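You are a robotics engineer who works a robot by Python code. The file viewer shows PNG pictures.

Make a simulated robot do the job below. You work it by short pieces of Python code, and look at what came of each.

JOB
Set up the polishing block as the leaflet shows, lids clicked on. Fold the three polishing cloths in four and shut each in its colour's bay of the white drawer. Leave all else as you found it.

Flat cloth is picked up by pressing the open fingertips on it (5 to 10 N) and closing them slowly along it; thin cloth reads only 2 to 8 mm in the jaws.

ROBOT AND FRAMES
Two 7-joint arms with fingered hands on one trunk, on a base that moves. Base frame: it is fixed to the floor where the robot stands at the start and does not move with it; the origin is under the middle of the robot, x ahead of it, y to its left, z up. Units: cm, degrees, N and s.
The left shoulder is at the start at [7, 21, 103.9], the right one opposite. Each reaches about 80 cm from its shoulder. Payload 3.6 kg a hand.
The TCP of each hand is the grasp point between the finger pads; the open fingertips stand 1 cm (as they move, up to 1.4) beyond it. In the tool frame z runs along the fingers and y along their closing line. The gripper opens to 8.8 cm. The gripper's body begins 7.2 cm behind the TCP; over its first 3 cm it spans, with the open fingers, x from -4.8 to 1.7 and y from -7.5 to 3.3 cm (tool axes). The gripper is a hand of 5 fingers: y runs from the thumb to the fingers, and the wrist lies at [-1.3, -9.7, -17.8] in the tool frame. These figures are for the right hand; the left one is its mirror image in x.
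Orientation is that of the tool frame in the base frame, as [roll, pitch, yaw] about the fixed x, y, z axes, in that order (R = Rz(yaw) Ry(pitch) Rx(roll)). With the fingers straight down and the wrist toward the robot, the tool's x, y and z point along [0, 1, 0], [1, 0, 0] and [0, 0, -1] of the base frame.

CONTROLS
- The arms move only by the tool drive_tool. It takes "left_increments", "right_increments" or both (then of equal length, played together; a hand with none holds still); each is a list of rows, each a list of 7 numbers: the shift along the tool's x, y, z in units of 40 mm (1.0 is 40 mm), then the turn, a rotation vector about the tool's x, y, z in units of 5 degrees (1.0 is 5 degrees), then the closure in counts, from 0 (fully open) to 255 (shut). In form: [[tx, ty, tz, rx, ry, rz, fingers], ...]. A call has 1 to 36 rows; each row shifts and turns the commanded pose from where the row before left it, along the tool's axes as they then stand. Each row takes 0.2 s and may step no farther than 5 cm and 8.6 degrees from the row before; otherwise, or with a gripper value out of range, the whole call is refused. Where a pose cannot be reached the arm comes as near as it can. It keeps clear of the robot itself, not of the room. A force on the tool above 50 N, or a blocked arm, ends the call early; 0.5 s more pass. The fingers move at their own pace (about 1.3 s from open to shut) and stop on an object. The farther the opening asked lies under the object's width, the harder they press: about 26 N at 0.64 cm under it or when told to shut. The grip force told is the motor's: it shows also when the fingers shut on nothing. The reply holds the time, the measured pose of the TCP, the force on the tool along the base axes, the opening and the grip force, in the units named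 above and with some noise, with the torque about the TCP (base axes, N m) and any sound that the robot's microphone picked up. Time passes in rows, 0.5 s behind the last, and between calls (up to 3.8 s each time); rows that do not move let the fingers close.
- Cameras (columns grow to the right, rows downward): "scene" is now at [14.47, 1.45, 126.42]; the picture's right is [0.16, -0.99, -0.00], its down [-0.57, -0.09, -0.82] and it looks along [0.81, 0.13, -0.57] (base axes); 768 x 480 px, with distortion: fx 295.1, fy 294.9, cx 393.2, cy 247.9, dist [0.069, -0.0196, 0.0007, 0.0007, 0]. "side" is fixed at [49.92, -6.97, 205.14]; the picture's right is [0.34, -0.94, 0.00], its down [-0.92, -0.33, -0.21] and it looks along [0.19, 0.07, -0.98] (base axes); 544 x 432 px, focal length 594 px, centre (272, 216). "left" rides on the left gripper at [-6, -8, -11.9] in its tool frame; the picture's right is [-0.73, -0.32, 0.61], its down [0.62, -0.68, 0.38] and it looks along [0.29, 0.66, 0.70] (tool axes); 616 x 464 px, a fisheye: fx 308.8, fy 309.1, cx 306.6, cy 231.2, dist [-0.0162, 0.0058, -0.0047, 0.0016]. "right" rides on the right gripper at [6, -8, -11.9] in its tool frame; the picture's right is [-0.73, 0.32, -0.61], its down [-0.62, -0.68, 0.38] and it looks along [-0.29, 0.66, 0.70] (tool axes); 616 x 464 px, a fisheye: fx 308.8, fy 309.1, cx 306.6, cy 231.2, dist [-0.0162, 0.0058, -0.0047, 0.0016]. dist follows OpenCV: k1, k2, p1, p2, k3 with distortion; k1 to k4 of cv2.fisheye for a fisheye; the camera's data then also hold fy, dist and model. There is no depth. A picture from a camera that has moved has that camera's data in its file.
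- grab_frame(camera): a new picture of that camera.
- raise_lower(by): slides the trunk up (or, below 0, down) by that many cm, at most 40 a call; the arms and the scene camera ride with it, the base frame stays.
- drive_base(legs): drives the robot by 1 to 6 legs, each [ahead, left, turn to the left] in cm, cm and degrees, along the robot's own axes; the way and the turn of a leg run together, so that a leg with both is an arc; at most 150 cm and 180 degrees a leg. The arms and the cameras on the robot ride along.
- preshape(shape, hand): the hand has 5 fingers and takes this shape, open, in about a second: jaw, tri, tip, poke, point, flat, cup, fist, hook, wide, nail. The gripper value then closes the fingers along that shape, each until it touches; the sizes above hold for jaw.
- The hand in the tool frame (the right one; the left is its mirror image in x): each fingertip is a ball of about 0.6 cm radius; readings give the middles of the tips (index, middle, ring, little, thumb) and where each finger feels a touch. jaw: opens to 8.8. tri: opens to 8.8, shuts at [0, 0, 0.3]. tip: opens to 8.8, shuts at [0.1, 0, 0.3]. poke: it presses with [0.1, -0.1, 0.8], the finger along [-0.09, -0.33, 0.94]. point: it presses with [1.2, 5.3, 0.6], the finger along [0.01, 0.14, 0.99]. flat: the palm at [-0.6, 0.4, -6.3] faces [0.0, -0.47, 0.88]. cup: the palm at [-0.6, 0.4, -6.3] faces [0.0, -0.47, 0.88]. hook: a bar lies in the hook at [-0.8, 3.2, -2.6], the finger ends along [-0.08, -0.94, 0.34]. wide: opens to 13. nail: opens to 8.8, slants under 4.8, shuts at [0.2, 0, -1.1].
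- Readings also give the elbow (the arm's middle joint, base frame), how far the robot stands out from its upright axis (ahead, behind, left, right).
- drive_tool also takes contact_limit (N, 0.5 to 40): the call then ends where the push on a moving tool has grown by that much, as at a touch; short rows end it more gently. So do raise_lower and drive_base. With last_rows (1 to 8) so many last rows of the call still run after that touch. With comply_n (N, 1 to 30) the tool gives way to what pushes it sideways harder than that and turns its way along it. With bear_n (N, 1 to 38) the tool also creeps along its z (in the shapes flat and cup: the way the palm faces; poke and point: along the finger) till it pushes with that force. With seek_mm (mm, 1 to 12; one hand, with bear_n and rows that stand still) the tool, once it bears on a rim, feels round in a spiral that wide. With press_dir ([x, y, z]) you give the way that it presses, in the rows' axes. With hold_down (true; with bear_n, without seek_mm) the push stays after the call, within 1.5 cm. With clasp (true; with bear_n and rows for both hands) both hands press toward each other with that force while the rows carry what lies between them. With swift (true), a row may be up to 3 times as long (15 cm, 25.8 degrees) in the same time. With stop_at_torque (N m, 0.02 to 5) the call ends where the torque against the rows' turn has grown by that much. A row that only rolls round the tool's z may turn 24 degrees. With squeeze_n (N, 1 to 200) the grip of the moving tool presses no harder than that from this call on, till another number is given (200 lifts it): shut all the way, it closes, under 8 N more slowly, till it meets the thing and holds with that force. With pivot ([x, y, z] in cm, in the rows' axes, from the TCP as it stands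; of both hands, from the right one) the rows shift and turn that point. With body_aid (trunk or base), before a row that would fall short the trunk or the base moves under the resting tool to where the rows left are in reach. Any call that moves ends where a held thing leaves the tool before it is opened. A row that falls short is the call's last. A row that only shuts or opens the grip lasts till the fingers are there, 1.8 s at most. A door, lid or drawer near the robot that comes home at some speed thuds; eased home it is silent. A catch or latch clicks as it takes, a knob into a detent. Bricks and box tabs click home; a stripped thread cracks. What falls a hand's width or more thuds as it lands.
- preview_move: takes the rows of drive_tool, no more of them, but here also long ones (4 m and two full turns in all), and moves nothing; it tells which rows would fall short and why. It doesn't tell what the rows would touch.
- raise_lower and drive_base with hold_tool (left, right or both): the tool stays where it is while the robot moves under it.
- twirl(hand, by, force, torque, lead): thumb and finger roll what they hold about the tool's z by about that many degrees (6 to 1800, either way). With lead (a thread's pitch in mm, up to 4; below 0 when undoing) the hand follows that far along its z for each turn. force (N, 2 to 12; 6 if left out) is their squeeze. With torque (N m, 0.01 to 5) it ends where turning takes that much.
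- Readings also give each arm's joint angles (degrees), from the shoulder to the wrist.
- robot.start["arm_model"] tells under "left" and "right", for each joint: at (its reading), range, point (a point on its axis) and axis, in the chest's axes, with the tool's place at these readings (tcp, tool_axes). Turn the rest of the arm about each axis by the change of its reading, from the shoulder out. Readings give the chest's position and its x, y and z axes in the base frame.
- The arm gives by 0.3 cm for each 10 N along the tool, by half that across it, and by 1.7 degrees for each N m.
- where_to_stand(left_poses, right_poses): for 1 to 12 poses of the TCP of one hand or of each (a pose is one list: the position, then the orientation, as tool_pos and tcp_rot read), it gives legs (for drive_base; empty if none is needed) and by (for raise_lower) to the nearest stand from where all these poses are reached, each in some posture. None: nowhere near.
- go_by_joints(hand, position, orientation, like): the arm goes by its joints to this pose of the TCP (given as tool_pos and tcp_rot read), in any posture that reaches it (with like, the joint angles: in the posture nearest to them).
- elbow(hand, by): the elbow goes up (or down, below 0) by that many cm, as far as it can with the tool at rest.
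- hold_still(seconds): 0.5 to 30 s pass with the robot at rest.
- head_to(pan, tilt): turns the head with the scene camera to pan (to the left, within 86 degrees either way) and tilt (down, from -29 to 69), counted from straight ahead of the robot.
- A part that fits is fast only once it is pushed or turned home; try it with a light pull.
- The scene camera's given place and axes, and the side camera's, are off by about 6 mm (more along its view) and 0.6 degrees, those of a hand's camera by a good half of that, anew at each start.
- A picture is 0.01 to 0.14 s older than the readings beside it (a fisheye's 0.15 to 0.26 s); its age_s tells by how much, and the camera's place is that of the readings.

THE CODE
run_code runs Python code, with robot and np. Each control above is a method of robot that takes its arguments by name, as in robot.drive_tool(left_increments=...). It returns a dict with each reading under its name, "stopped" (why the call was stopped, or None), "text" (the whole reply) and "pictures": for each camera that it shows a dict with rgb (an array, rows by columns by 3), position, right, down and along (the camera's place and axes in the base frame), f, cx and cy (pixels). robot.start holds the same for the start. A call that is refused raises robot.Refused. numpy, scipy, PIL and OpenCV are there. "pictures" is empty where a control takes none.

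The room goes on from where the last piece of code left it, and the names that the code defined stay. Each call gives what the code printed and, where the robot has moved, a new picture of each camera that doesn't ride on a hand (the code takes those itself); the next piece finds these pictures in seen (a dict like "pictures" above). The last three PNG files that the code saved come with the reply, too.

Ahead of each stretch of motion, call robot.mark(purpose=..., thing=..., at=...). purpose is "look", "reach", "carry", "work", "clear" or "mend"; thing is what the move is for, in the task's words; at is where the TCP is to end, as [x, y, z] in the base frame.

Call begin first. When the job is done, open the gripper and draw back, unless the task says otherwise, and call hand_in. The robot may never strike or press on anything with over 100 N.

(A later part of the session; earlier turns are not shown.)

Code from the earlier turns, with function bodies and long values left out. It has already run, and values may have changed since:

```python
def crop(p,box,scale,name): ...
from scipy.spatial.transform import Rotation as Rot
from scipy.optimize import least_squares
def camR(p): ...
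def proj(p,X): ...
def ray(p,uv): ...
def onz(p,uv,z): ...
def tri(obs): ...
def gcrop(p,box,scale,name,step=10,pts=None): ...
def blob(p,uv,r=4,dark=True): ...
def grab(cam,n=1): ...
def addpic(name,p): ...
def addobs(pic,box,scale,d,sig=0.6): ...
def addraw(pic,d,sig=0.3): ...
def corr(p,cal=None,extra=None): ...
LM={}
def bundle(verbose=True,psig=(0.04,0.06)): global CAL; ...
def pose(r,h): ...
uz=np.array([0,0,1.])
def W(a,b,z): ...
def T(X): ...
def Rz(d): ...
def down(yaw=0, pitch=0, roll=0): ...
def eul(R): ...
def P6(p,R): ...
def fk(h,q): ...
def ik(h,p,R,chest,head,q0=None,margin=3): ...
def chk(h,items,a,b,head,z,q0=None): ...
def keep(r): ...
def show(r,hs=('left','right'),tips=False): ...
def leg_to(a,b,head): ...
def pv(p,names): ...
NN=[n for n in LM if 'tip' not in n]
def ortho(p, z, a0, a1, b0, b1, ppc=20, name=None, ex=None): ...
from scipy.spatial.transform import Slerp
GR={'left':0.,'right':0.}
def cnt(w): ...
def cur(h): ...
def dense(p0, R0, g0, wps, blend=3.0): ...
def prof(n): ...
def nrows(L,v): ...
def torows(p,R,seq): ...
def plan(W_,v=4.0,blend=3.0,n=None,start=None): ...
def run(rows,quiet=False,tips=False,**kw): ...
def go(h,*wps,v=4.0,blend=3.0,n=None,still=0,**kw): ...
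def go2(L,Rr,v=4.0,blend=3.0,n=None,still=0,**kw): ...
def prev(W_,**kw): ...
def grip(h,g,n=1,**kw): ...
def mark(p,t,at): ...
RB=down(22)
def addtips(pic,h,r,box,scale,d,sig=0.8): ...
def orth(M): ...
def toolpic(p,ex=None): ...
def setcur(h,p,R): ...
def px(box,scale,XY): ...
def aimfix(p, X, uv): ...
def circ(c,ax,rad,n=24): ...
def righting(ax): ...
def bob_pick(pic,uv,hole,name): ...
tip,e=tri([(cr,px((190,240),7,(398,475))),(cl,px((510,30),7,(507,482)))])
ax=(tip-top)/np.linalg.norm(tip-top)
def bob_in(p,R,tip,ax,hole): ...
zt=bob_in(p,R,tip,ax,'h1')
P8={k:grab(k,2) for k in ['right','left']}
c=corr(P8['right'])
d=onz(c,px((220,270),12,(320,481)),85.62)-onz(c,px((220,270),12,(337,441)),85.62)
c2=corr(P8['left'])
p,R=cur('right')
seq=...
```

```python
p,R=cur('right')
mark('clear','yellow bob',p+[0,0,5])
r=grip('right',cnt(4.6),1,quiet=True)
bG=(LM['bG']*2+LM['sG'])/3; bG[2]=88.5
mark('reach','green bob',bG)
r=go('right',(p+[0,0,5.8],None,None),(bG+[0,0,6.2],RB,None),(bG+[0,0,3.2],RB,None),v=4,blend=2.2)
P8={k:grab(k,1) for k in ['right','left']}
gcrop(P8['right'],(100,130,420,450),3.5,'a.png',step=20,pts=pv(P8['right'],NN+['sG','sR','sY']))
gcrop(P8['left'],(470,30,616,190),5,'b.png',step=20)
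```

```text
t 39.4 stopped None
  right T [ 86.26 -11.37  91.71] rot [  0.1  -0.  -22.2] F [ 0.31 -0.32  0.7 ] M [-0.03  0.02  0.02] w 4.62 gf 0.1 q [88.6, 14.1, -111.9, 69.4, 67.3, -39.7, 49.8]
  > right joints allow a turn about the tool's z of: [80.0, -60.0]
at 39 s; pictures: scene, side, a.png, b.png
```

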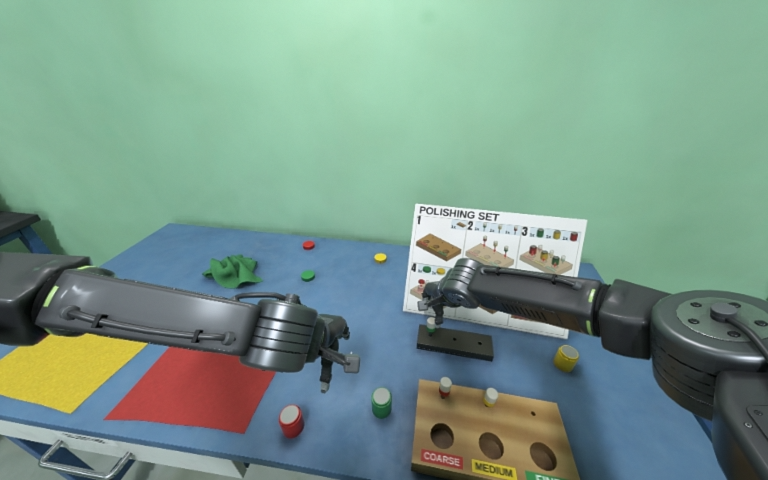

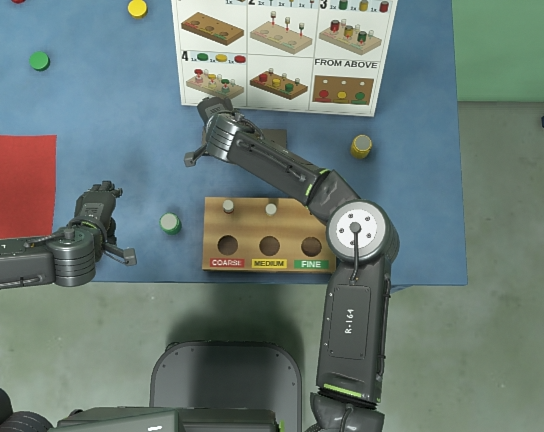

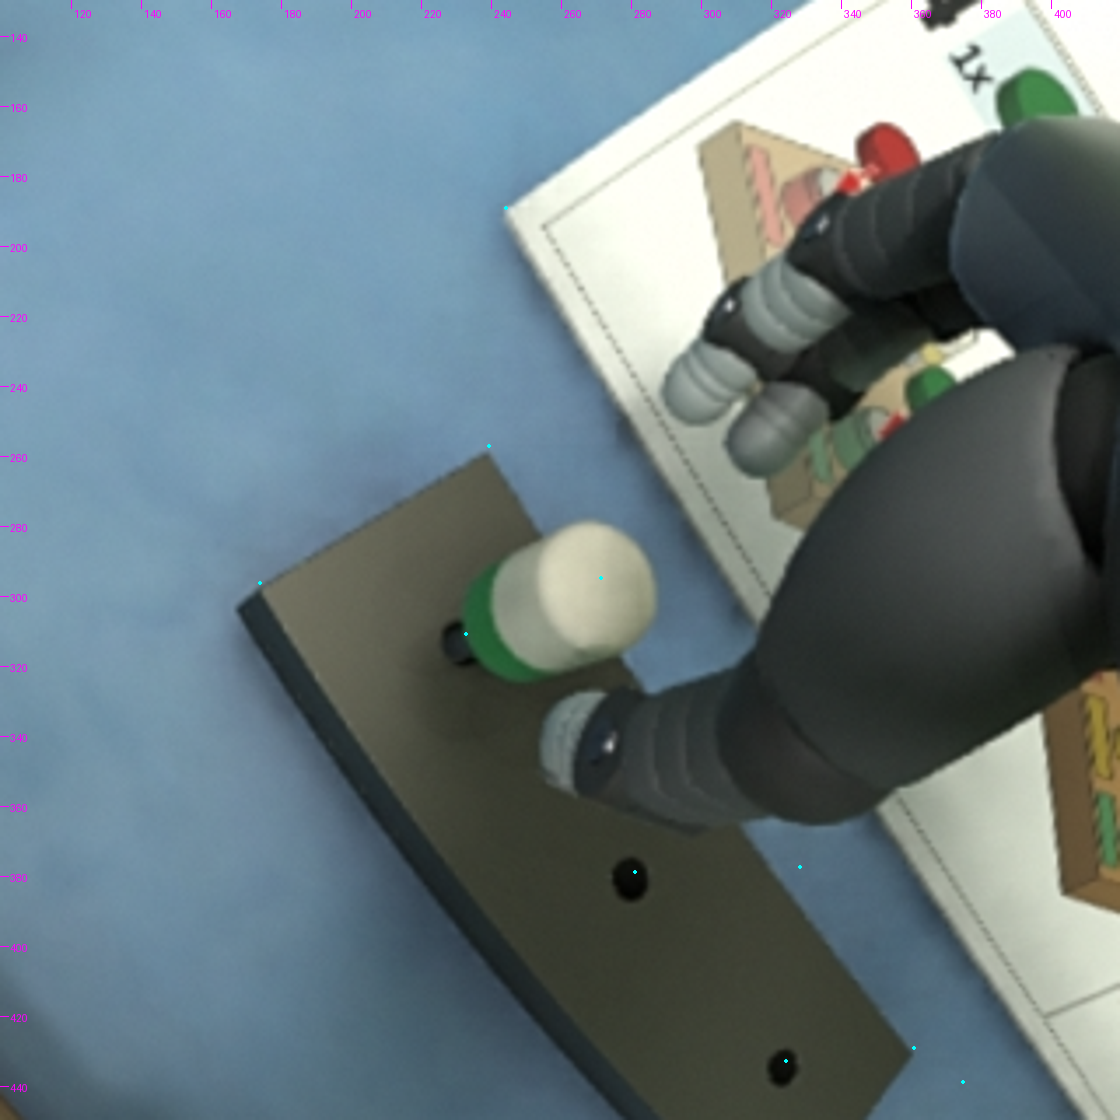

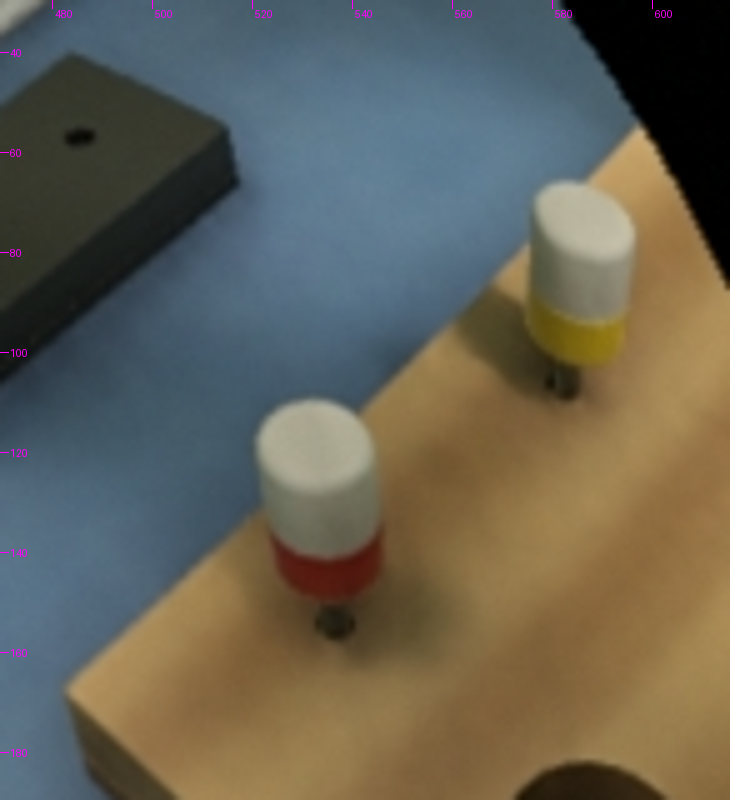

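```python
g,tgt=bob_pick(P8['right'],px((100,130),3.5,(597,589)),'h2','green bob')
RB2=RB@Rot.from_rotvec(np.radians([2.8,0.5,0])).as_matrix()
tgt=LM['h2']+[0,0,0.7]-RB2@np.array([-0.04,0,5.4])
r=go('right',(g+[0,0,6.0],None,None),(W(77,-27,95),RB2,None),(tgt+[0,0,2.2],RB2,None),(tgt,RB2,None),v=3.0,blend=2.5,tips=True)
P9={k:grab(k,2) for k in ['right','scene']}
gcrop(P9['right'],(190,240,340,360),7,'a.png',step=20,pts=pv(P9['right'],['h2']))
gcrop(P9['scene'],(500,365,570,425),12,'b.png',step=20,pts=pv(P9['scene'],['h2']))
```

```text
top [ 85.91 -11.45  89.7 ] tool [ 86.2  -11.5   91.68]
t 42.4 stopped None
  right T [ 86.04 -11.19  88.42] rot [ -0.2  -0.1 -21.7] F [0.38 0.19 0.4 ] M [0.   0.01 0.03] w 1.43 gf 9.2 q [84.8, 13.0, -112.4, 67.3, 62.7, -37.8, 52.6]
   tips [[0.74, 1.15, 0.26], [-0.84, 1.38, 0.33], [-2.07, -0.61, -5.04], [-3.02, -0.63, -5.51], [0.0, -1.52, 0.34]]
  > left_mean force: [0.05, 0.12, -0.18]
  > right_mean force: [0.12, 0.18, 0.1]
  > right_touch: [[0.48, 0.86, 0.34], [-0.61, 0.97, 0.28], -, -, [0.03, -1.01, 0.35]]
  > right joints allow a turn about the tool's z of: [80.0, -10.0]
t 46.5 stopped None
  right T [ 70.39 -30.98  91.86] rot [  2.9  -0.3 -22.1] F [-0.   -0.32 -0.5 ] M [ 0.    0.01 -0.01] w 1.39 gf 6.1 q [95.4, 59.9, -119.3, 118.0, 50.5, -42.4, 54.9]
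   tips [[0.7, 1.18, 0.3], [-0.66, 1.4, 0.27], [-2.11, -0.34, -5.49], [-3.18, -0.49, -5.89], [-0.1, -1.47, 0.26]]
  > right_touch: [[0.46, 0.8, 0.4], [-0.74, 0.97, 0.4], -, -, [-0.22, -1.13, 0.26]]
  > right joints allow a turn about the tool's z of: [130.0, -20.0]
at 46 s; pictures: scene, side, a.png, b.png
```

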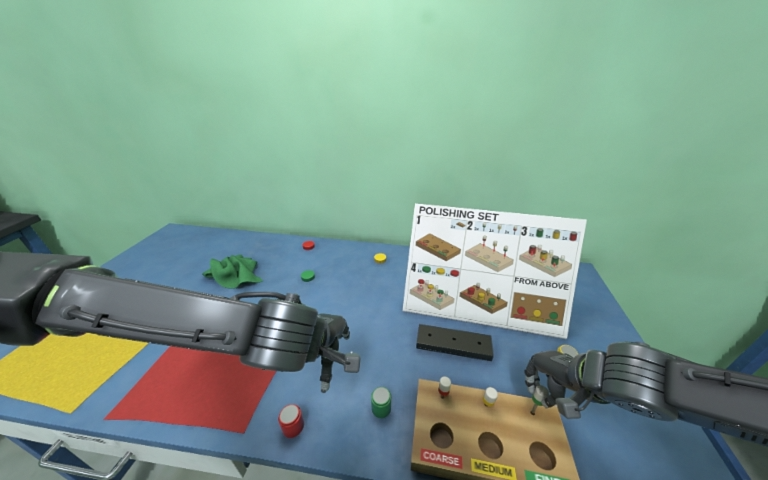

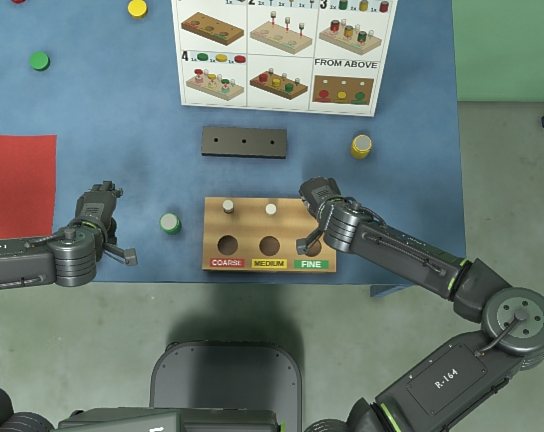

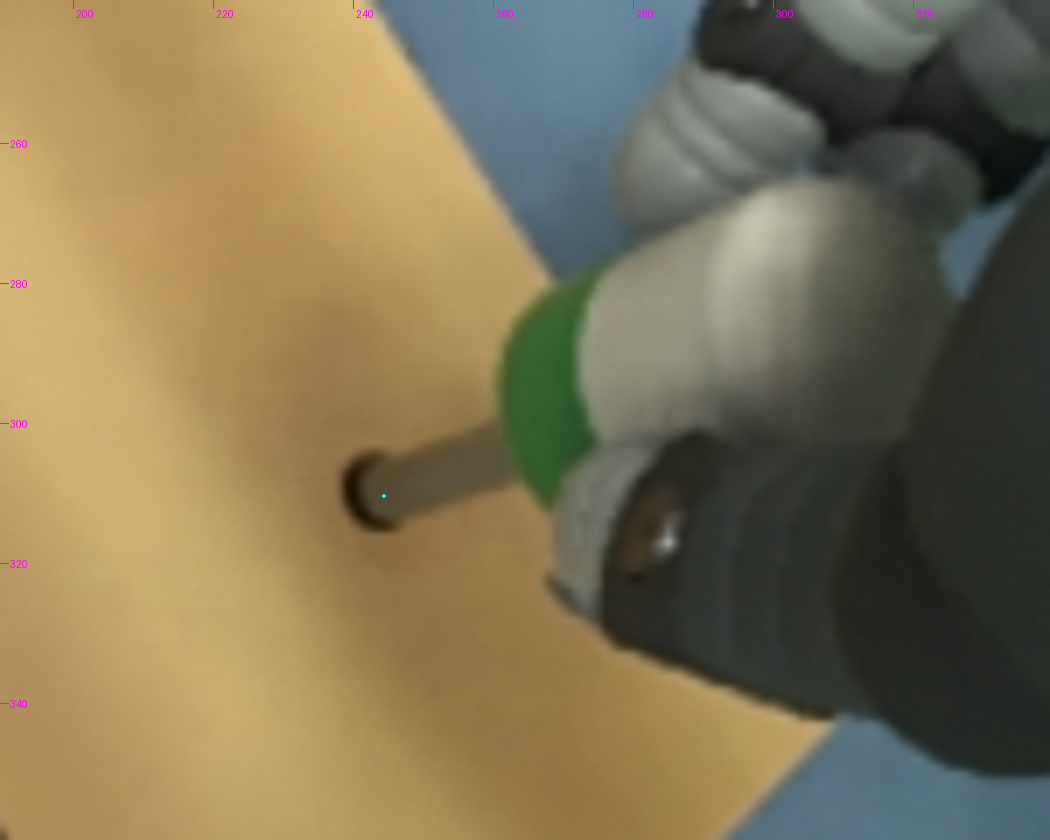

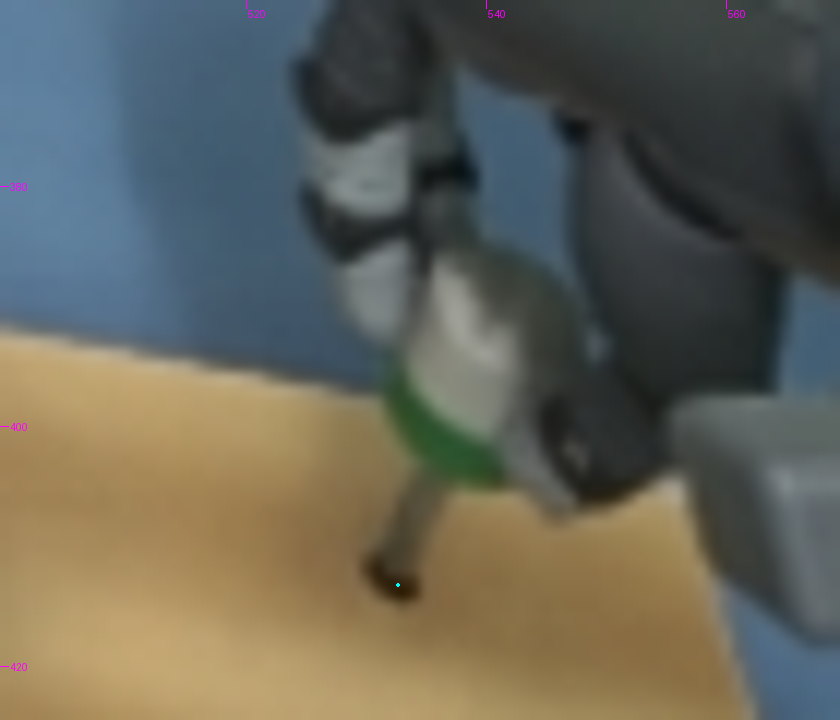

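```python
cr=aimfix(P9['right'],LM['h2'],px((190,240),7,(377,491)))
p,R=toolpic(P9['right']); p=p+cr['position']-corr(P9['right'])['position']
def attool(c,uv,p,R,zt):
    d=ray(c,uv)[0]; o=c['position']; t=(zt-(R.T@(o-p))[2])/(R.T@d)[2]; return o+d*t
for zt in (5.3,5.45,5.6):
    tip=attool(cr,px((190,240),7,(390,493)),p,R,zt); print(zt,T(tip)-T(LM['h2']),R.T@(tip-p))
top=attool(cr,px((190,240),7,(828,305)),p,R,-1.45); print(R.T@(top-p))
cs=aimfix(P9['scene'],LM['h2'],px((500,365),12,(392,578)))
print(T(tri([(cr,px((190,240),7,(390,493))),(cs,px((500,365),12,(400,556)))])[0])-T(LM['h2']))
print(T(p))
```

```text
5.3 [-0.31  0.04  0.86] [-0.01 -0.19  5.3 ]
5.45 [-0.24  0.02  0.71] [-0.06 -0.12  5.45]
5.6 [-0.16 -0.01  0.55] [-0.11 -0.06  5.6 ]
[ 0.17 -0.38 -1.45]
[-0.16  0.05  0.74]
[ 70.32 -31.16  91.75]
at 46 s; pictures: none, as the robot has not moved
```

```python
d=W(0.2,-0.02,0)
p,R=cur('right')
seq=[(p+d*0.8-[0,0,0.1],R,255),(p+d-[0,0,0.25],R,255)]+[(p+d-[0,0,z],R,255) for z in (0.45,0.7,1.0,1.4,1.9,2.4,2.8,3.1,3.4)]
r=run({'right':torows(p,R,seq)},contact_limit=5)
```

```text
t 49.4 stopped stopped in row 11 (right hand): the force on the tool changed by as much as was asked; the commanded pose now lies on the row's line, as far along as the tool got
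  right T [ 70.77 -31.24  89.04] rot [  2.9  -0.3 -22.1] F [-0.25 -0.12  0.6 ] M [-0.03  0.   -0.02] w 1.33 gf 9.1 q [91.9, 58.0, -120.5, 114.9, 45.9, -39.4, 57.8]
  > right_touch: [[0.5, 0.78, 0.38], [-0.55, 0.97, 0.3], -, -, [-0.14, -1.08, 0.26]]
  > right joints allow a turn about the tool's z of: [140.0, -20.0]
  > stopped in row 11 (right hand): the force on the tool changed by as much as was asked; the commanded pose now lies on the row's line, as far along as the tool got
at 49 s; pictures: scene, side
```

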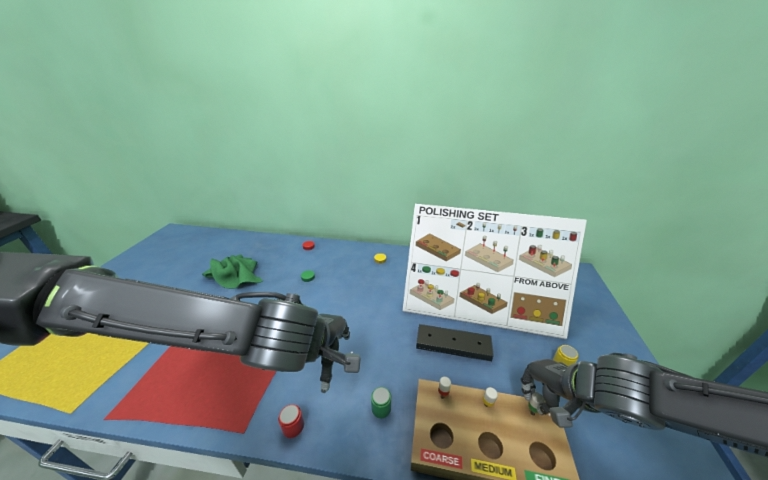

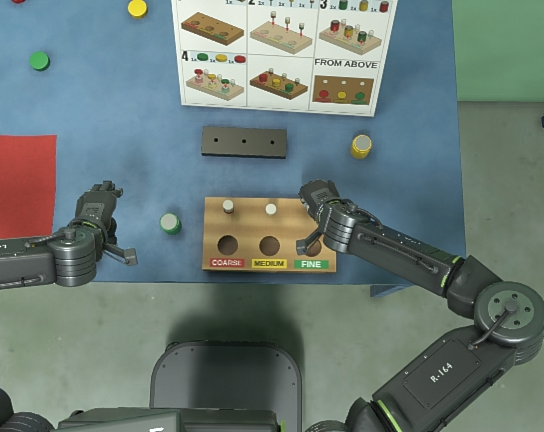

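```python
p,R=cur('right')
mark('clear','green bob',p+[0,0,5])
r=grip('right',cnt(4.4),1,quiet=True)
jY=LM['jY'].copy(); jY[2]=85.85
mark('reach','yellow jar',jY)
RJ=down(20)
r=go('right',(p+[0,0,5.5],None,None),(jY+[0,0,8.0],RJ,cnt(6.2)),(jY+[0,0,4.0],RJ,None),v=4,blend=2.2,tips=True)
P10={k:grab(k,2) for k in ['right','scene']}
c=corr(P10['right'])
gcrop(P10['right'],(170,210,370,390),6,'a.png',step=20,pts=proj(c,np.vstack([circ(LM['jY'],uz,1.62),circ(LM['jY']-[0,0,4.78],uz,2.0)])))
gcrop(P10['scene'],(400,360,590,480),6,'b.png',step=20)
```

```text
t 53.7 stopped None
  right T [ 84.81 -41.99  89.67] rot [ -0.2   0.2 -19.9] F [ 0.76  0.05 -0.2 ] M [-0.02  0.02 -0.01] w 6.31 gf 0.0 q [88.8, 50.5, -115.9, 74.3, 94.6, -26.7, 3.9]
   tips [[0.75, 3.68, 0.24], [-0.73, 3.71, 0.34], [-2.18, -0.59, -4.69], [-2.91, -0.65, -5.22], [0.02, -3.77, 0.27]]
  > right joints allow a turn about the tool's z of: [0.0, 0.0]
at 54 s; pictures: scene, side, a.png, b.png
```

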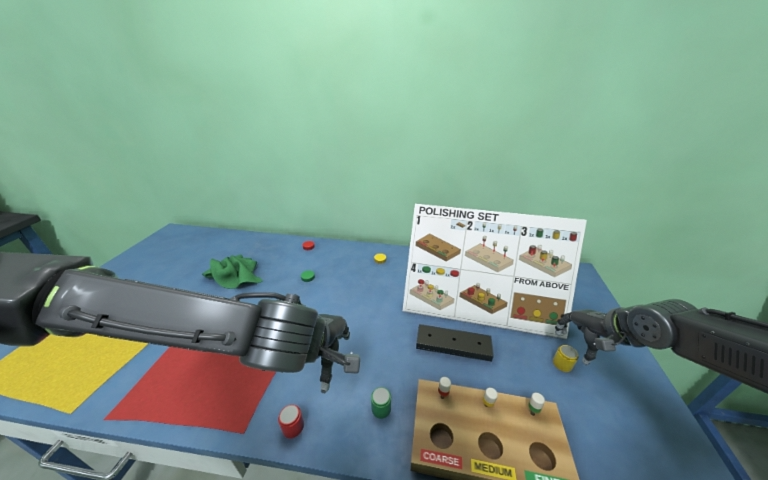

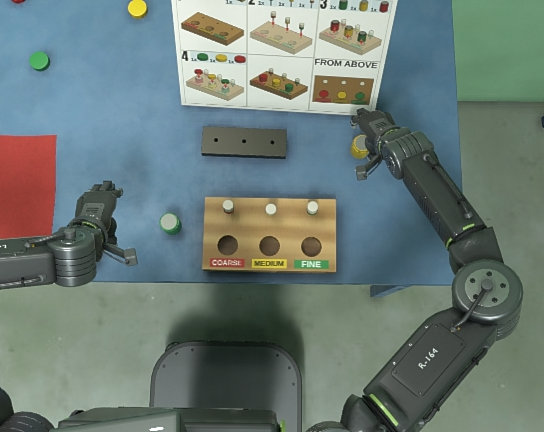

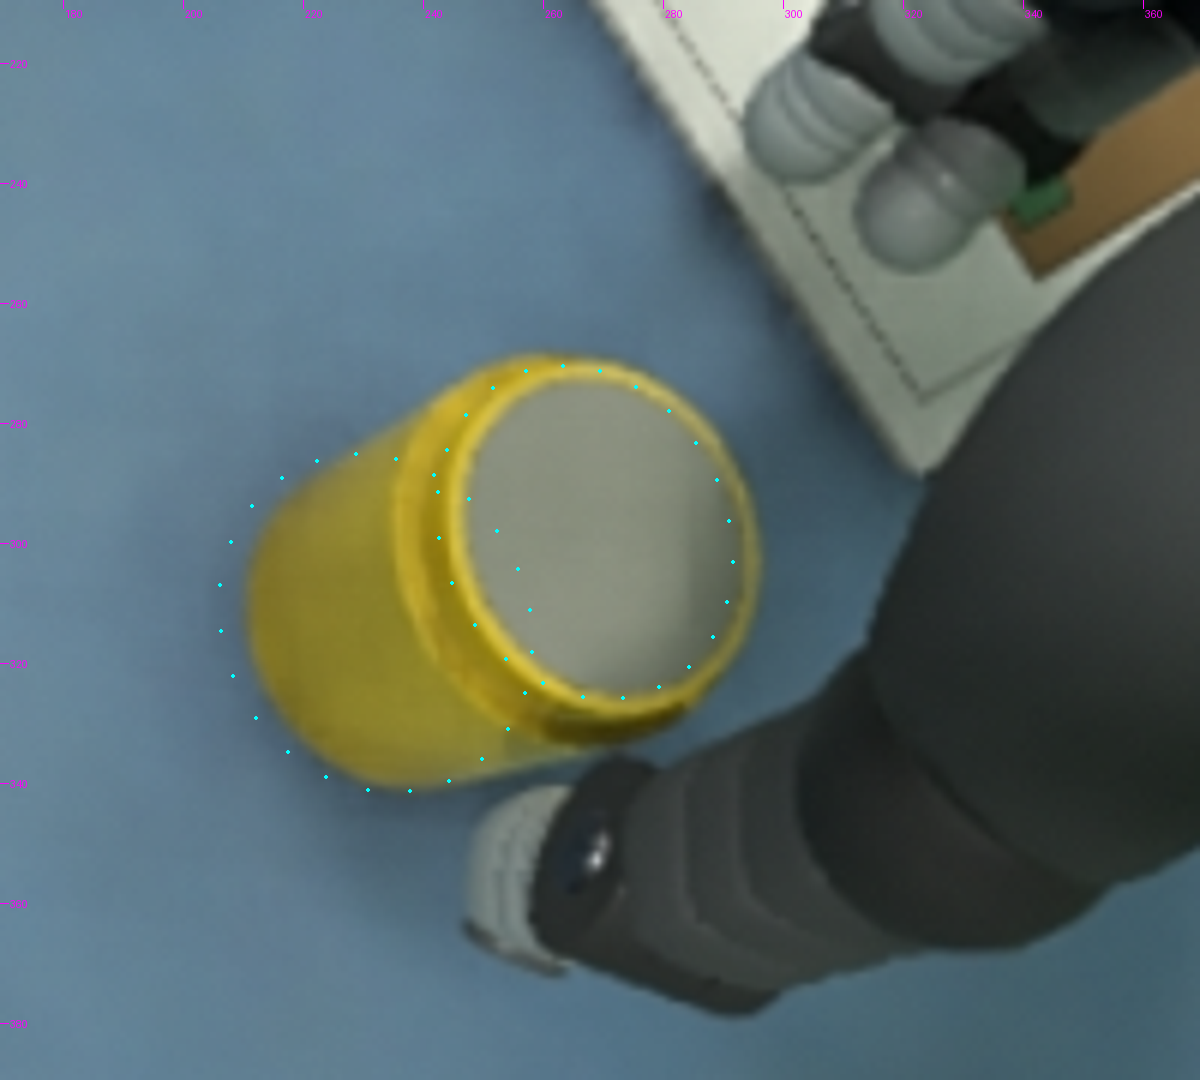

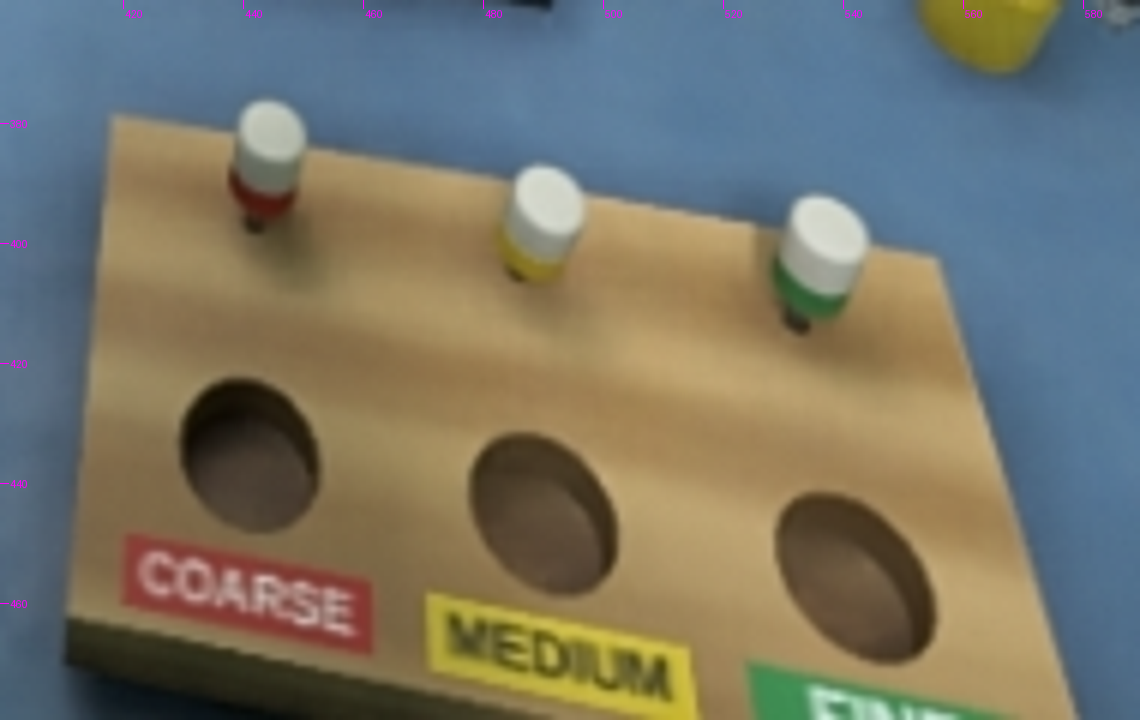

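```python
def jar_pick(h,pic,uv,RJ,z=85.8):
    p,R=toolpic(pic); t=onz(corr(pic),uv,87.03); print('top',T(t),'tool',T(p)); setcur(h,p,R)
    return np.array([t[0],t[1],z])-RJ@np.array([0,0.03,0])
g=jar_pick('right',P10['right'],px((170,210),6,(605,538)),RJ)
go('right',(g,RJ,None),v=2.0)
r=grip('right',255,1,squeeze_n=12,tips=True)
tgt=LM['w1']+[0,0,0.7+3.55]
mark('carry','yellow jar',LM['w1']+[0,0,1.4])
RW=down(22)
r=go('right',(g+[0,0,10.5]+W(-2,1,0),None,None),(np.array([tgt[0],tgt[1],96.3]),RW,None),(tgt,RW,None),v=3.5,blend=4,tips=True)
P11={k:grab(k,2) for k in ['right','scene','left']}
c=corr(P11['right']); p,R=toolpic(P11['right'])
gcrop(P11['right'],(190,210,370,380),6,'a.png',step=20,pts=proj(c,np.vstack([circ(LM['w1'],uz,2.08)])))
gcrop(P11['scene'],(440,380,540,480),9,'b.png',step=20)
```

```text
top [ 84.89 -42.11  87.03] tool [ 84.77 -42.    89.66]
t 55.0 stopped None
  right T [ 84.82 -41.83  85.82] rot [ -0.1  -0.2 -20. ] F [0.7 0.5 0.2] M [-0.    0.02 -0.03] w 6.31 gf 0.2 q [84.6, 47.6, -117.3, 69.8, 96.5, -22.1, 1.7]
  > right joints allow a turn about the tool's z of: [0.0, 0.0]
t 57.5 stopped None
  right T [ 84.72 -42.01  85.94] rot [ -0.1  -0.2 -19.8] F [-0.21  0.92  0.1 ] M [0.   0.   0.02] w 3.16 gf 12.3 q [84.8, 47.7, -117.6, 70.2, 96.1, -22.0, 2.2]
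   tips [[0.71, 1.98, 0.27], [-0.72, 2.13, 0.29], [-1.92, -0.56, -5.35], [-3.03, -0.67, -5.67], [0.02, -2.47, 0.32]]
  > left_mean force: [0.12, 0.06, 0.08]
  > right_mean force: [0.14, 0.11, 0.05]
  > right_touch: [[0.6, 1.58, 0.29], [-0.67, 1.81, 0.35], -, -, [-0.03, -2.09, 0.26]]
  > right joints allow a turn about the tool's z of: [0.0, 0.0]
t 61.8 stopped None
  right T [ 63.09 -22.78  89.86] rot [ -0.1   0.1 -21.9] F [ 0.13  0.06 -1.5 ] M [ 0.01 -0.03  0.  ] w 3.04 gf 11.8 q [88.0, 51.1, -119.9, 132.6, 26.3, -57.2, 83.2]
   tips [[0.83, 1.9, 0.33], [-0.65, 2.16, 0.38], [-2.04, -0.41, -5.46], [-3.13, -0.48, -5.89], [-0.13, -2.52, 0.35]]
  > right_touch: [[0.64, 1.61, 0.29], [-0.69, 1.72, 0.37], -, -, [-0.12, -2.16, 0.32]]
  > right joints allow a turn about the tool's z of: [90.0, -40.0]
at 62 s; pictures: scene, side, a.png, b.png
```

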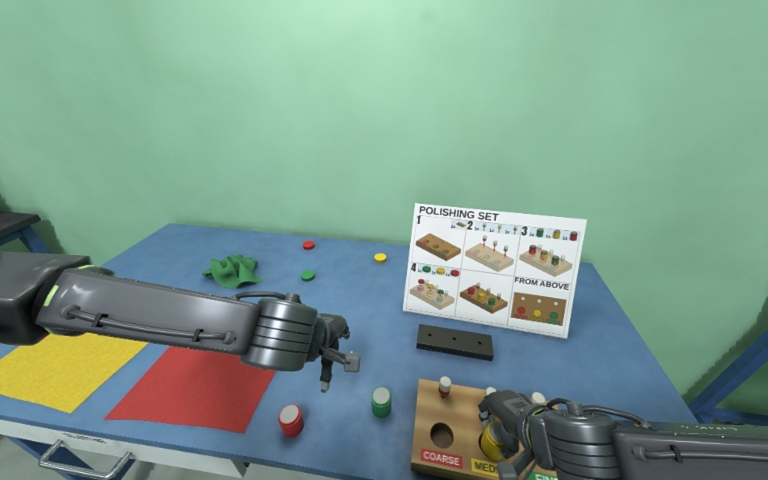

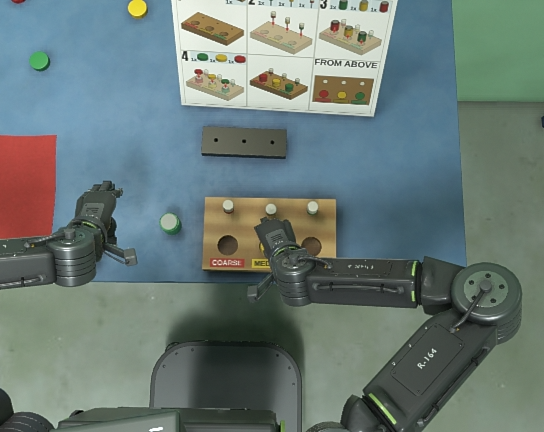

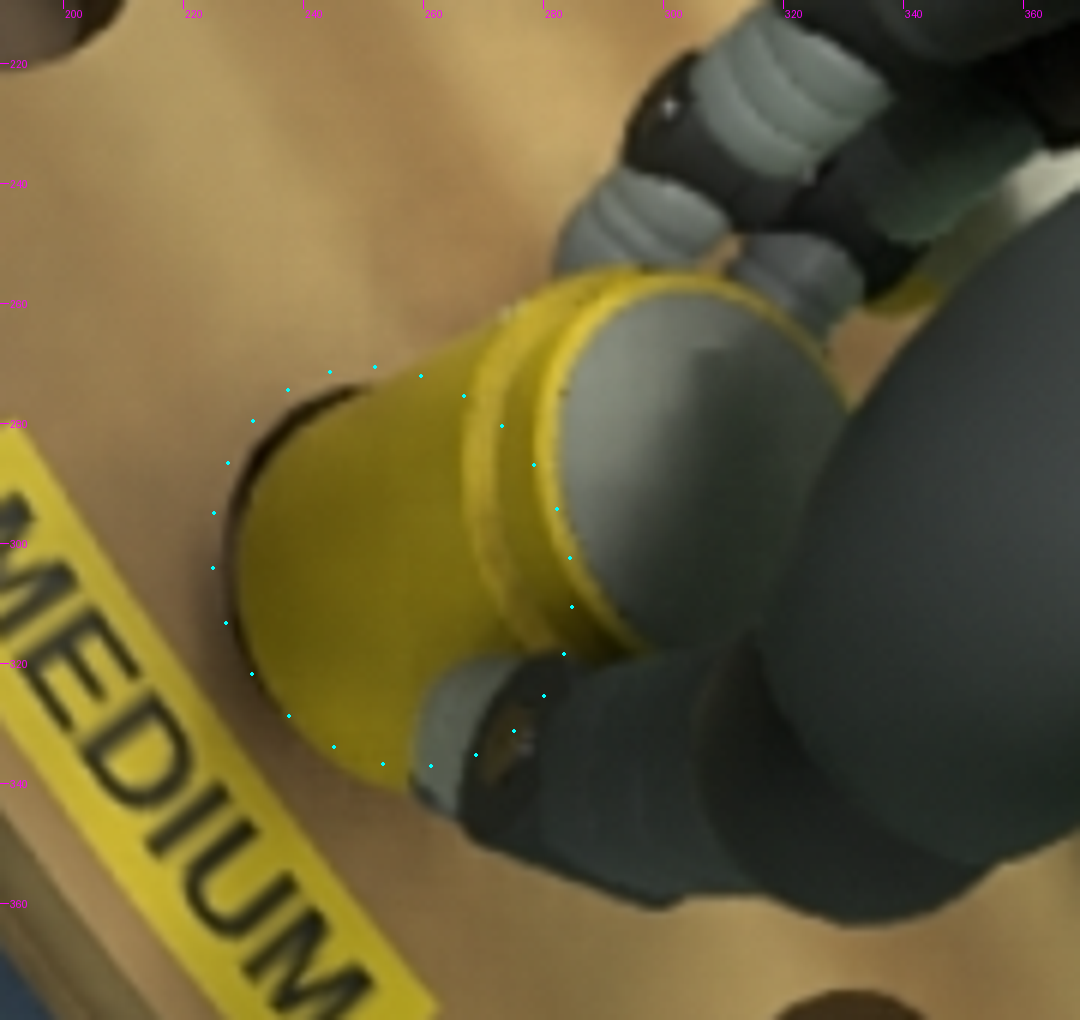

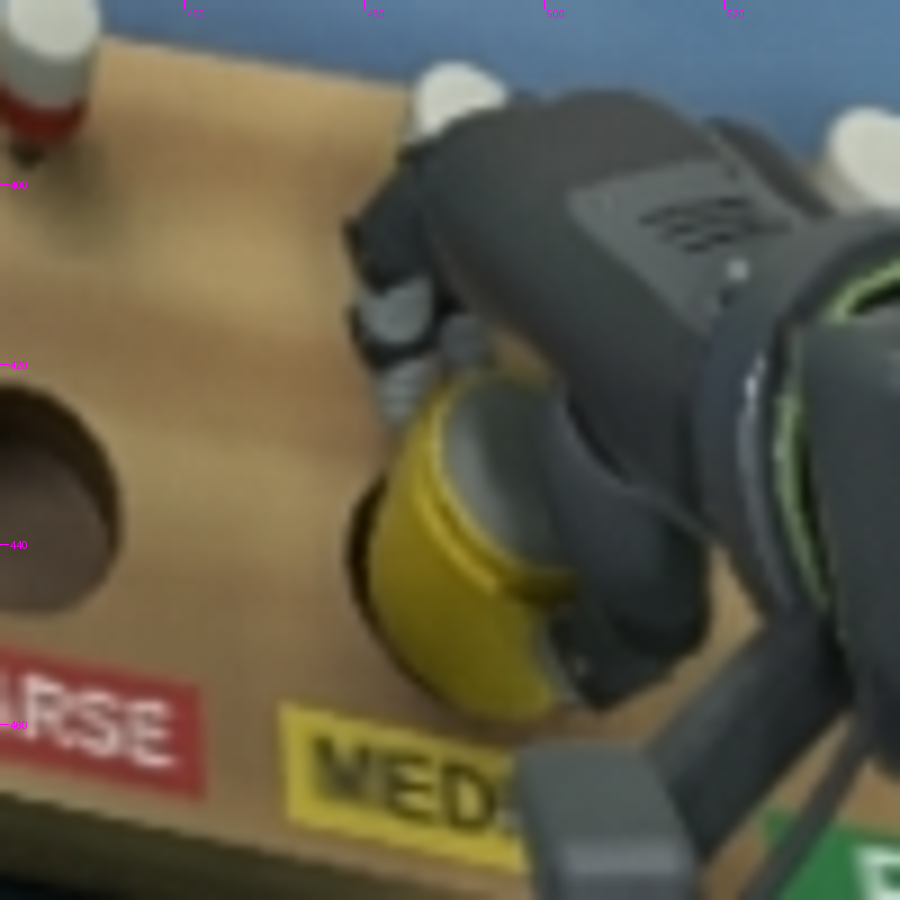

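```python
def pxs(box,scale,L): return np.array([px(box,scale,q) for q in L])
def radial(c,uv,C,ax):
    d=ray(c,uv); o=c['position']; t=((C-o)@ax)/(d@ax); return np.linalg.norm(o+d*t[:,None]-C,axis=1)
c=corr(P10['right']); B=(170,210)
E=dict(grey=pxs(B,6,[(465,510),(480,440),(520,395),(580,376),(640,392),(700,440),(735,510),(745,570),(730,640),(690,685),(630,703),(570,688),(510,640),(475,575)]),
 sh=pxs(B,6,[(394,520),(402,460),(440,400),(410,600),(460,685),(540,735),(600,745)]),bot=pxs(B,6,[(246,605),(262,535),(290,505),(258,680),(300,745),(360,782),(410,789)]))
def f(x):
    C=np.array([x[0],x[1],87.03])
    return np.concatenate([radial(c,E['grey'],C,uz)-x[2],radial(c,E['sh'],C-uz*x[3],uz)-x[4],radial(c,E['bot'],C-uz*x[5],uz)-x[6]])
s=least_squares(f,[*LM['jY'][:2],1.6,0.8,2,4.7,2]); print(s.x,np.abs(s.fun).max())
JM=dict(grey=(0,s.x[2]),sh=(s.x[3],s.x[4]),bot=(s.x[5],s.x[6]))
def fitjar(c,E,p,R,zt=-1.25,model=None,sz=0.12):
    model=model or JM
    def geo(x):
        ax=R@np.array([x[3],x[4],1.]); ax/=np.linalg.norm(ax); return p+R@x[:3],ax
    def f(x):
        C,ax=geo(x); return np.concatenate([(radial(c,E[k],C+ax*model[k][0],ax)-model[k][1])/0.03 for k in E]+[[(x[2]-zt)/sz,x[3]/.1,x[4]/.1]])
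    s=least_squares(f,[0,0,zt,0,0]); print('in hand',s.x,'rms',np.sqrt(np.mean(s.fun**2))); return geo(s.x)
def fitcirc(c,uv,C0,r):
    s=least_squares(lambda x:radial(c,uv,np.array([x[0],x[1],C0[2]]),uz)-r,C0[:2]); return np.array([*s.x,C0[2]])
c=corr(P11['right']); p,R=toolpic(P11['right']); B=(190,210)
E=dict(grey=pxs(B,6,[(556,460),(568,390),(610,320),(680,291),(750,305),(810,360),(565,530),(600,600),(645,648)]),sh=pxs(B,6,[(462,460),(475,370),(510,315),(470,550),(500,625)]),bot=pxs(B,6,[(238,560),(245,500),(275,450),(320,415),(248,640),(280,705),(330,760),(400,790)]))
C,ax=fitjar(c,E,p,R); bot=C+ax*4.78
wl=fitcirc(c,pxs(B,6,[(222,545),(232,480),(270,425),(320,393),(360,384),(228,610)]),LM['w1'],2.08)
print('tool',T(p),'bottom',T(bot),'axis',T(ax),'well',T(wl),T(LM['w1']))
gcrop(P11['right'],(190,210,370,380),6,'a.png',step=20,pts=proj(c,np.vstack([circ(wl,uz,2.08)]+[circ(C+ax*JM[k][0],ax,JM[k][1],36) for k in JM])))
gcrop(P11['scene'],(440,380,540,480),9,'b.png',step=20,pts=proj(corr(P11['scene']),np.vstack([circ(wl,uz,2.08)]+[circ(C+ax*JM[k][0],ax,JM[k][1],36) for k in JM])))
```

```text
[ 94.05 -12.02   1.57   0.6    1.96   4.82   1.9 ] 0.04673721150585908
in hand [-0.15 -0.53 -1.31  0.02  0.02] rms 1.085563163560264
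tool [ 63.25 -22.81  89.76] bottom [ 62.86 -23.02  86.29] axis [ 0.01  0.03 -1.  ] well [ 63.31 -23.    85.61] [ 63.33 -22.84  85.61]
at 62 s; pictures: a.png, b.png
```

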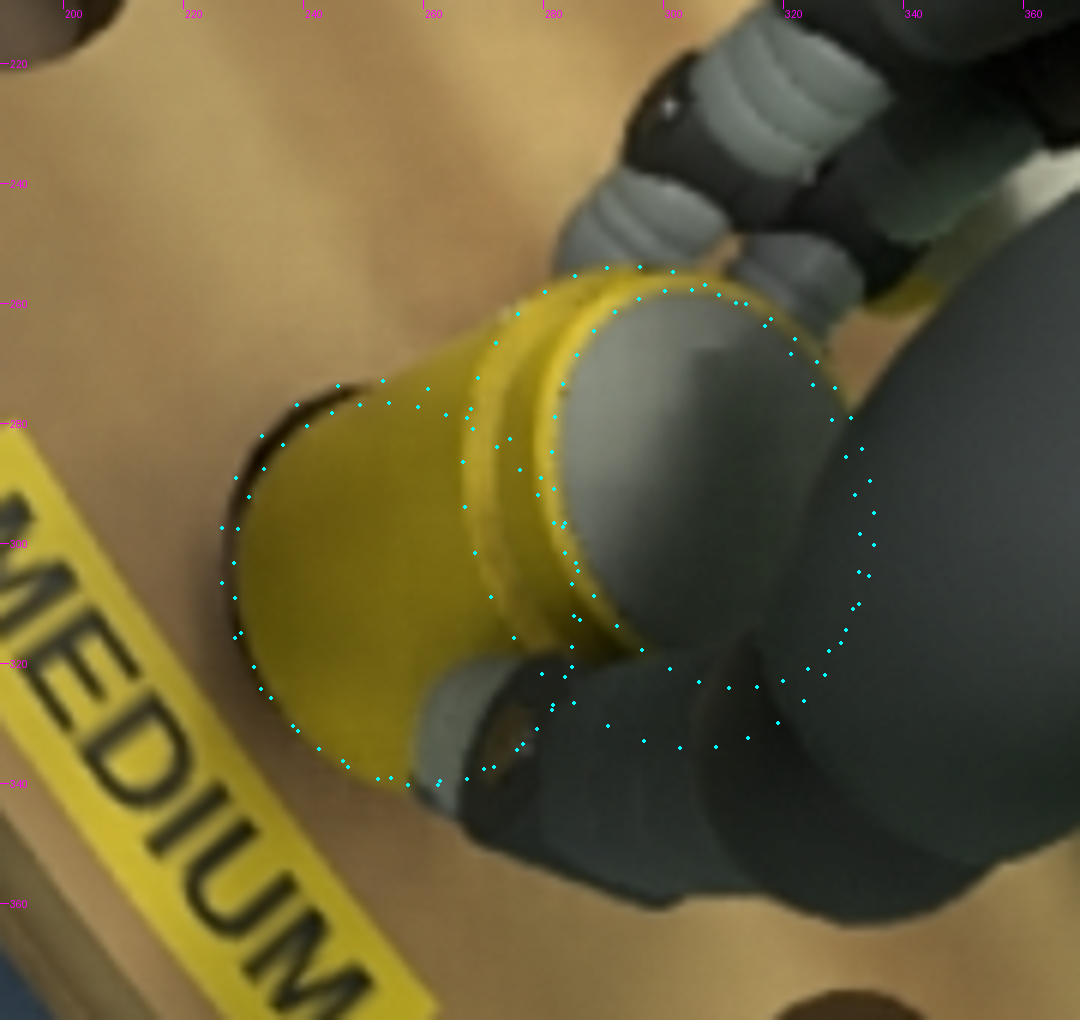

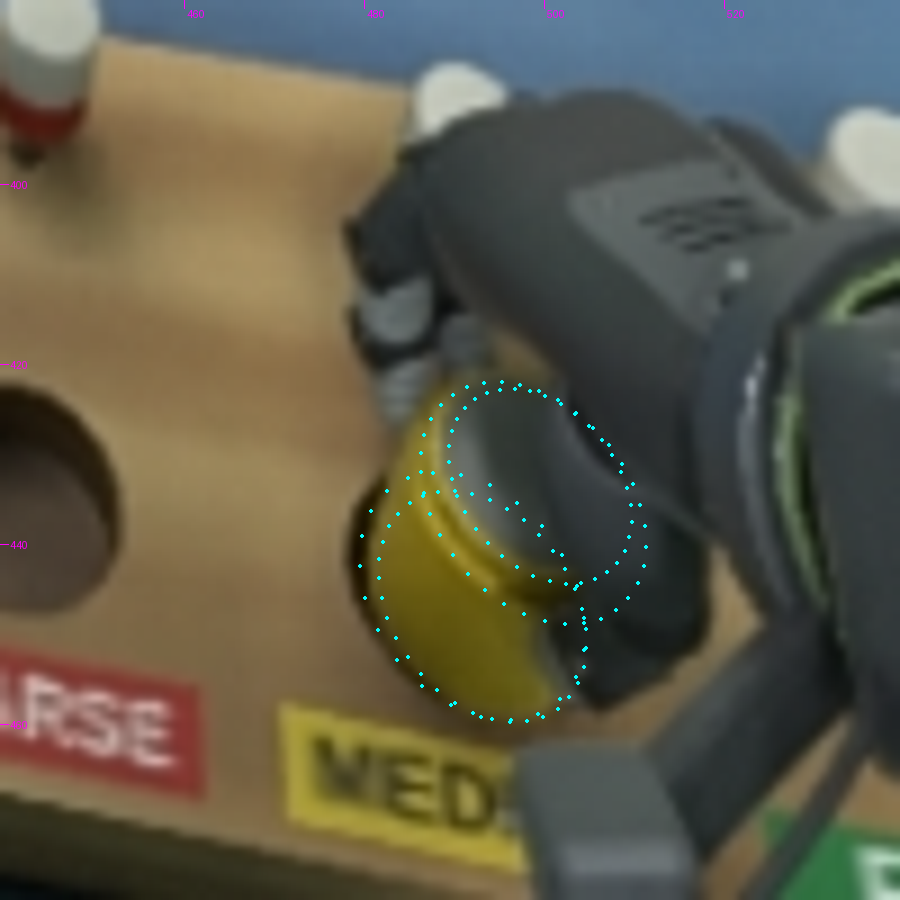

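```python
def put_in(h,p,R,foot,ax,tg,depth=2.7,lim=6):
    fT=R.T@(foot-p); R2=righting(ax)@R; hgt=foot[2]-tg[2]
    base=tg-R2@fT
    Rm=Slerp([0,1],Rot.from_matrix([R,R2]))(0.7).as_matrix()
    seq=[(p*0.3+0.7*(base+[0,0,hgt*0.85]),Rm,GR[h]),(base+[0,0,min(hgt*0.65,0.6)],R2,GR[h])]+[(base-[0,0,z],R2,GR[h]) for z in (-0.25,0,0.3,0.7,1.2,1.7,2.1,2.4,2.7) if z<=depth]
    r=run({h:torows(p,R,seq)},contact_limit=lim)
    z=(cur(h)[0]+cur(h)[1]@fT)[2]; print('foot z',z); return z
z=put_in('right',p,R,bot,ax,wl)
```

```text
t 64.5 stopped stopped in row 11 (right hand): the force on the tool changed by as much as was asked; the commanded pose now lies on the row's line, as far along as the tool got
  right T [ 63.89 -22.56  86.99] rot [  0.8  -1.4 -21.9] F [-2.27  0.79  0.2 ] M [-0.01  0.01 -0.01] w 3.02 gf 11.3 q [84.1, 48.2, -119.7, 127.9, 24.4, -56.8, 83.1]
  > right_touch: [[0.67, 1.49, 0.31], [-0.73, 1.61, 0.46], -, -, [-0.02, -2.33, 0.28]]
  > right joints allow a turn about the tool's z of: [90.0, -40.0]
  > stopped in row 11 (right hand): the force on the tool changed by as much as was asked; the commanded pose now lies on the row's line, as far along as the tool got
foot z 83.53559508876123
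at 65 s; pictures: scene, side
```

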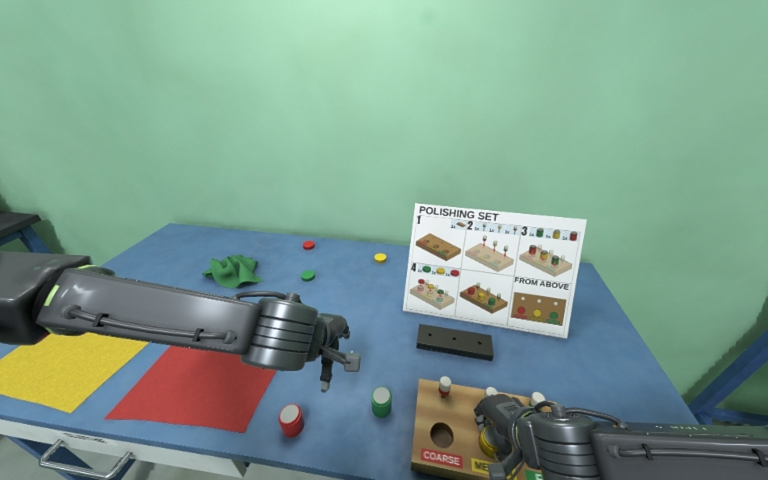

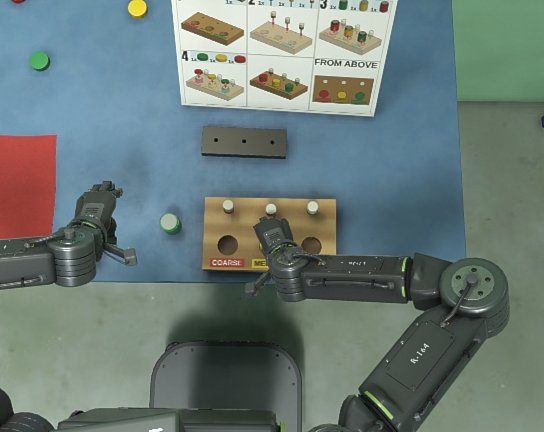

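```python
p,R=cur('right')
mark('clear','yellow jar',p+[0,0,6])
r=grip('right',cnt(5.3),1,quiet=True)
jG=LM['jG'].copy(); jG[2]=85.8; jR=LM['jR'].copy(); jR[2]=85.8
mark('reach','green jar and red jar',jG)
r=keep(robot.preshape(shape='tri',hand='left'))
RG=down(32); RL=down(-22)
r=go2([(jR+[0,0,9],RL,cnt(6.2)),(jR+[0,0,4],RL,None)],[(p+[0,0,7.5],None,None),(jG+[0,0,9.0],RG,cnt(6.2)),(jG+[0,0,4.0],RG,None)],v=4,blend=3,tips=True)
P12={k:grab(k,2) for k in ['right','left','scene']}
gcrop(P12['right'],(170,210,370,390),5,'a.png',step=20,pts=proj(corr(P12['right']),circ(LM['jG'],uz,1.57)))
gcrop(P12['left'],(246,210,446,390),5,'b.png',step=20,pts=proj(corr(P12['left']),circ(LM['jR'],uz,1.57)))
gcrop(P12['scene'],(400,360,590,480),6,'c.png',step=20)
```

```text
t 70.5 stopped None
  left T [61.96 13.72 89.73] rot [-0.1  0.2 22.1] F [ 0.51 -0.07  0.6 ] M [0.   0.01 0.  ] w 6.39 gf 0.1 q [92.5, 78.0, -125.1, 133.7, 31.5, -41.7, 60.1]
   tips [[-0.79, 3.7, 0.33], [0.72, 3.69, 0.28], [2.2, -0.6, -4.58], [3.04, -0.7, -5.22], [0.0, -3.66, 0.34]]
  right T [68.04 -2.49 89.74] rot [  0.5  -0.2 -31.9] F [ 0.03  0.09 -0.4 ] M [0.01 0.02 0.01] w 6.36 gf 0.0 q [85.6, 13.0, -111.1, 104.4, 41.1, -57.3, 79.6]
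   tips [[0.84, 3.72, 0.29], [-0.69, 3.63, 0.42], [-1.99, -0.65, -4.76], [-3.15, -0.8, -5.2], [0.04, -3.73, 0.32]]
  > left joints allow a turn about the tool's z of: [20.0, -100.0]
  > right joints allow a turn about the tool's z of: [90.0, -40.0]
at 71 s; pictures: scene, side, a.png, b.png, c.png
```

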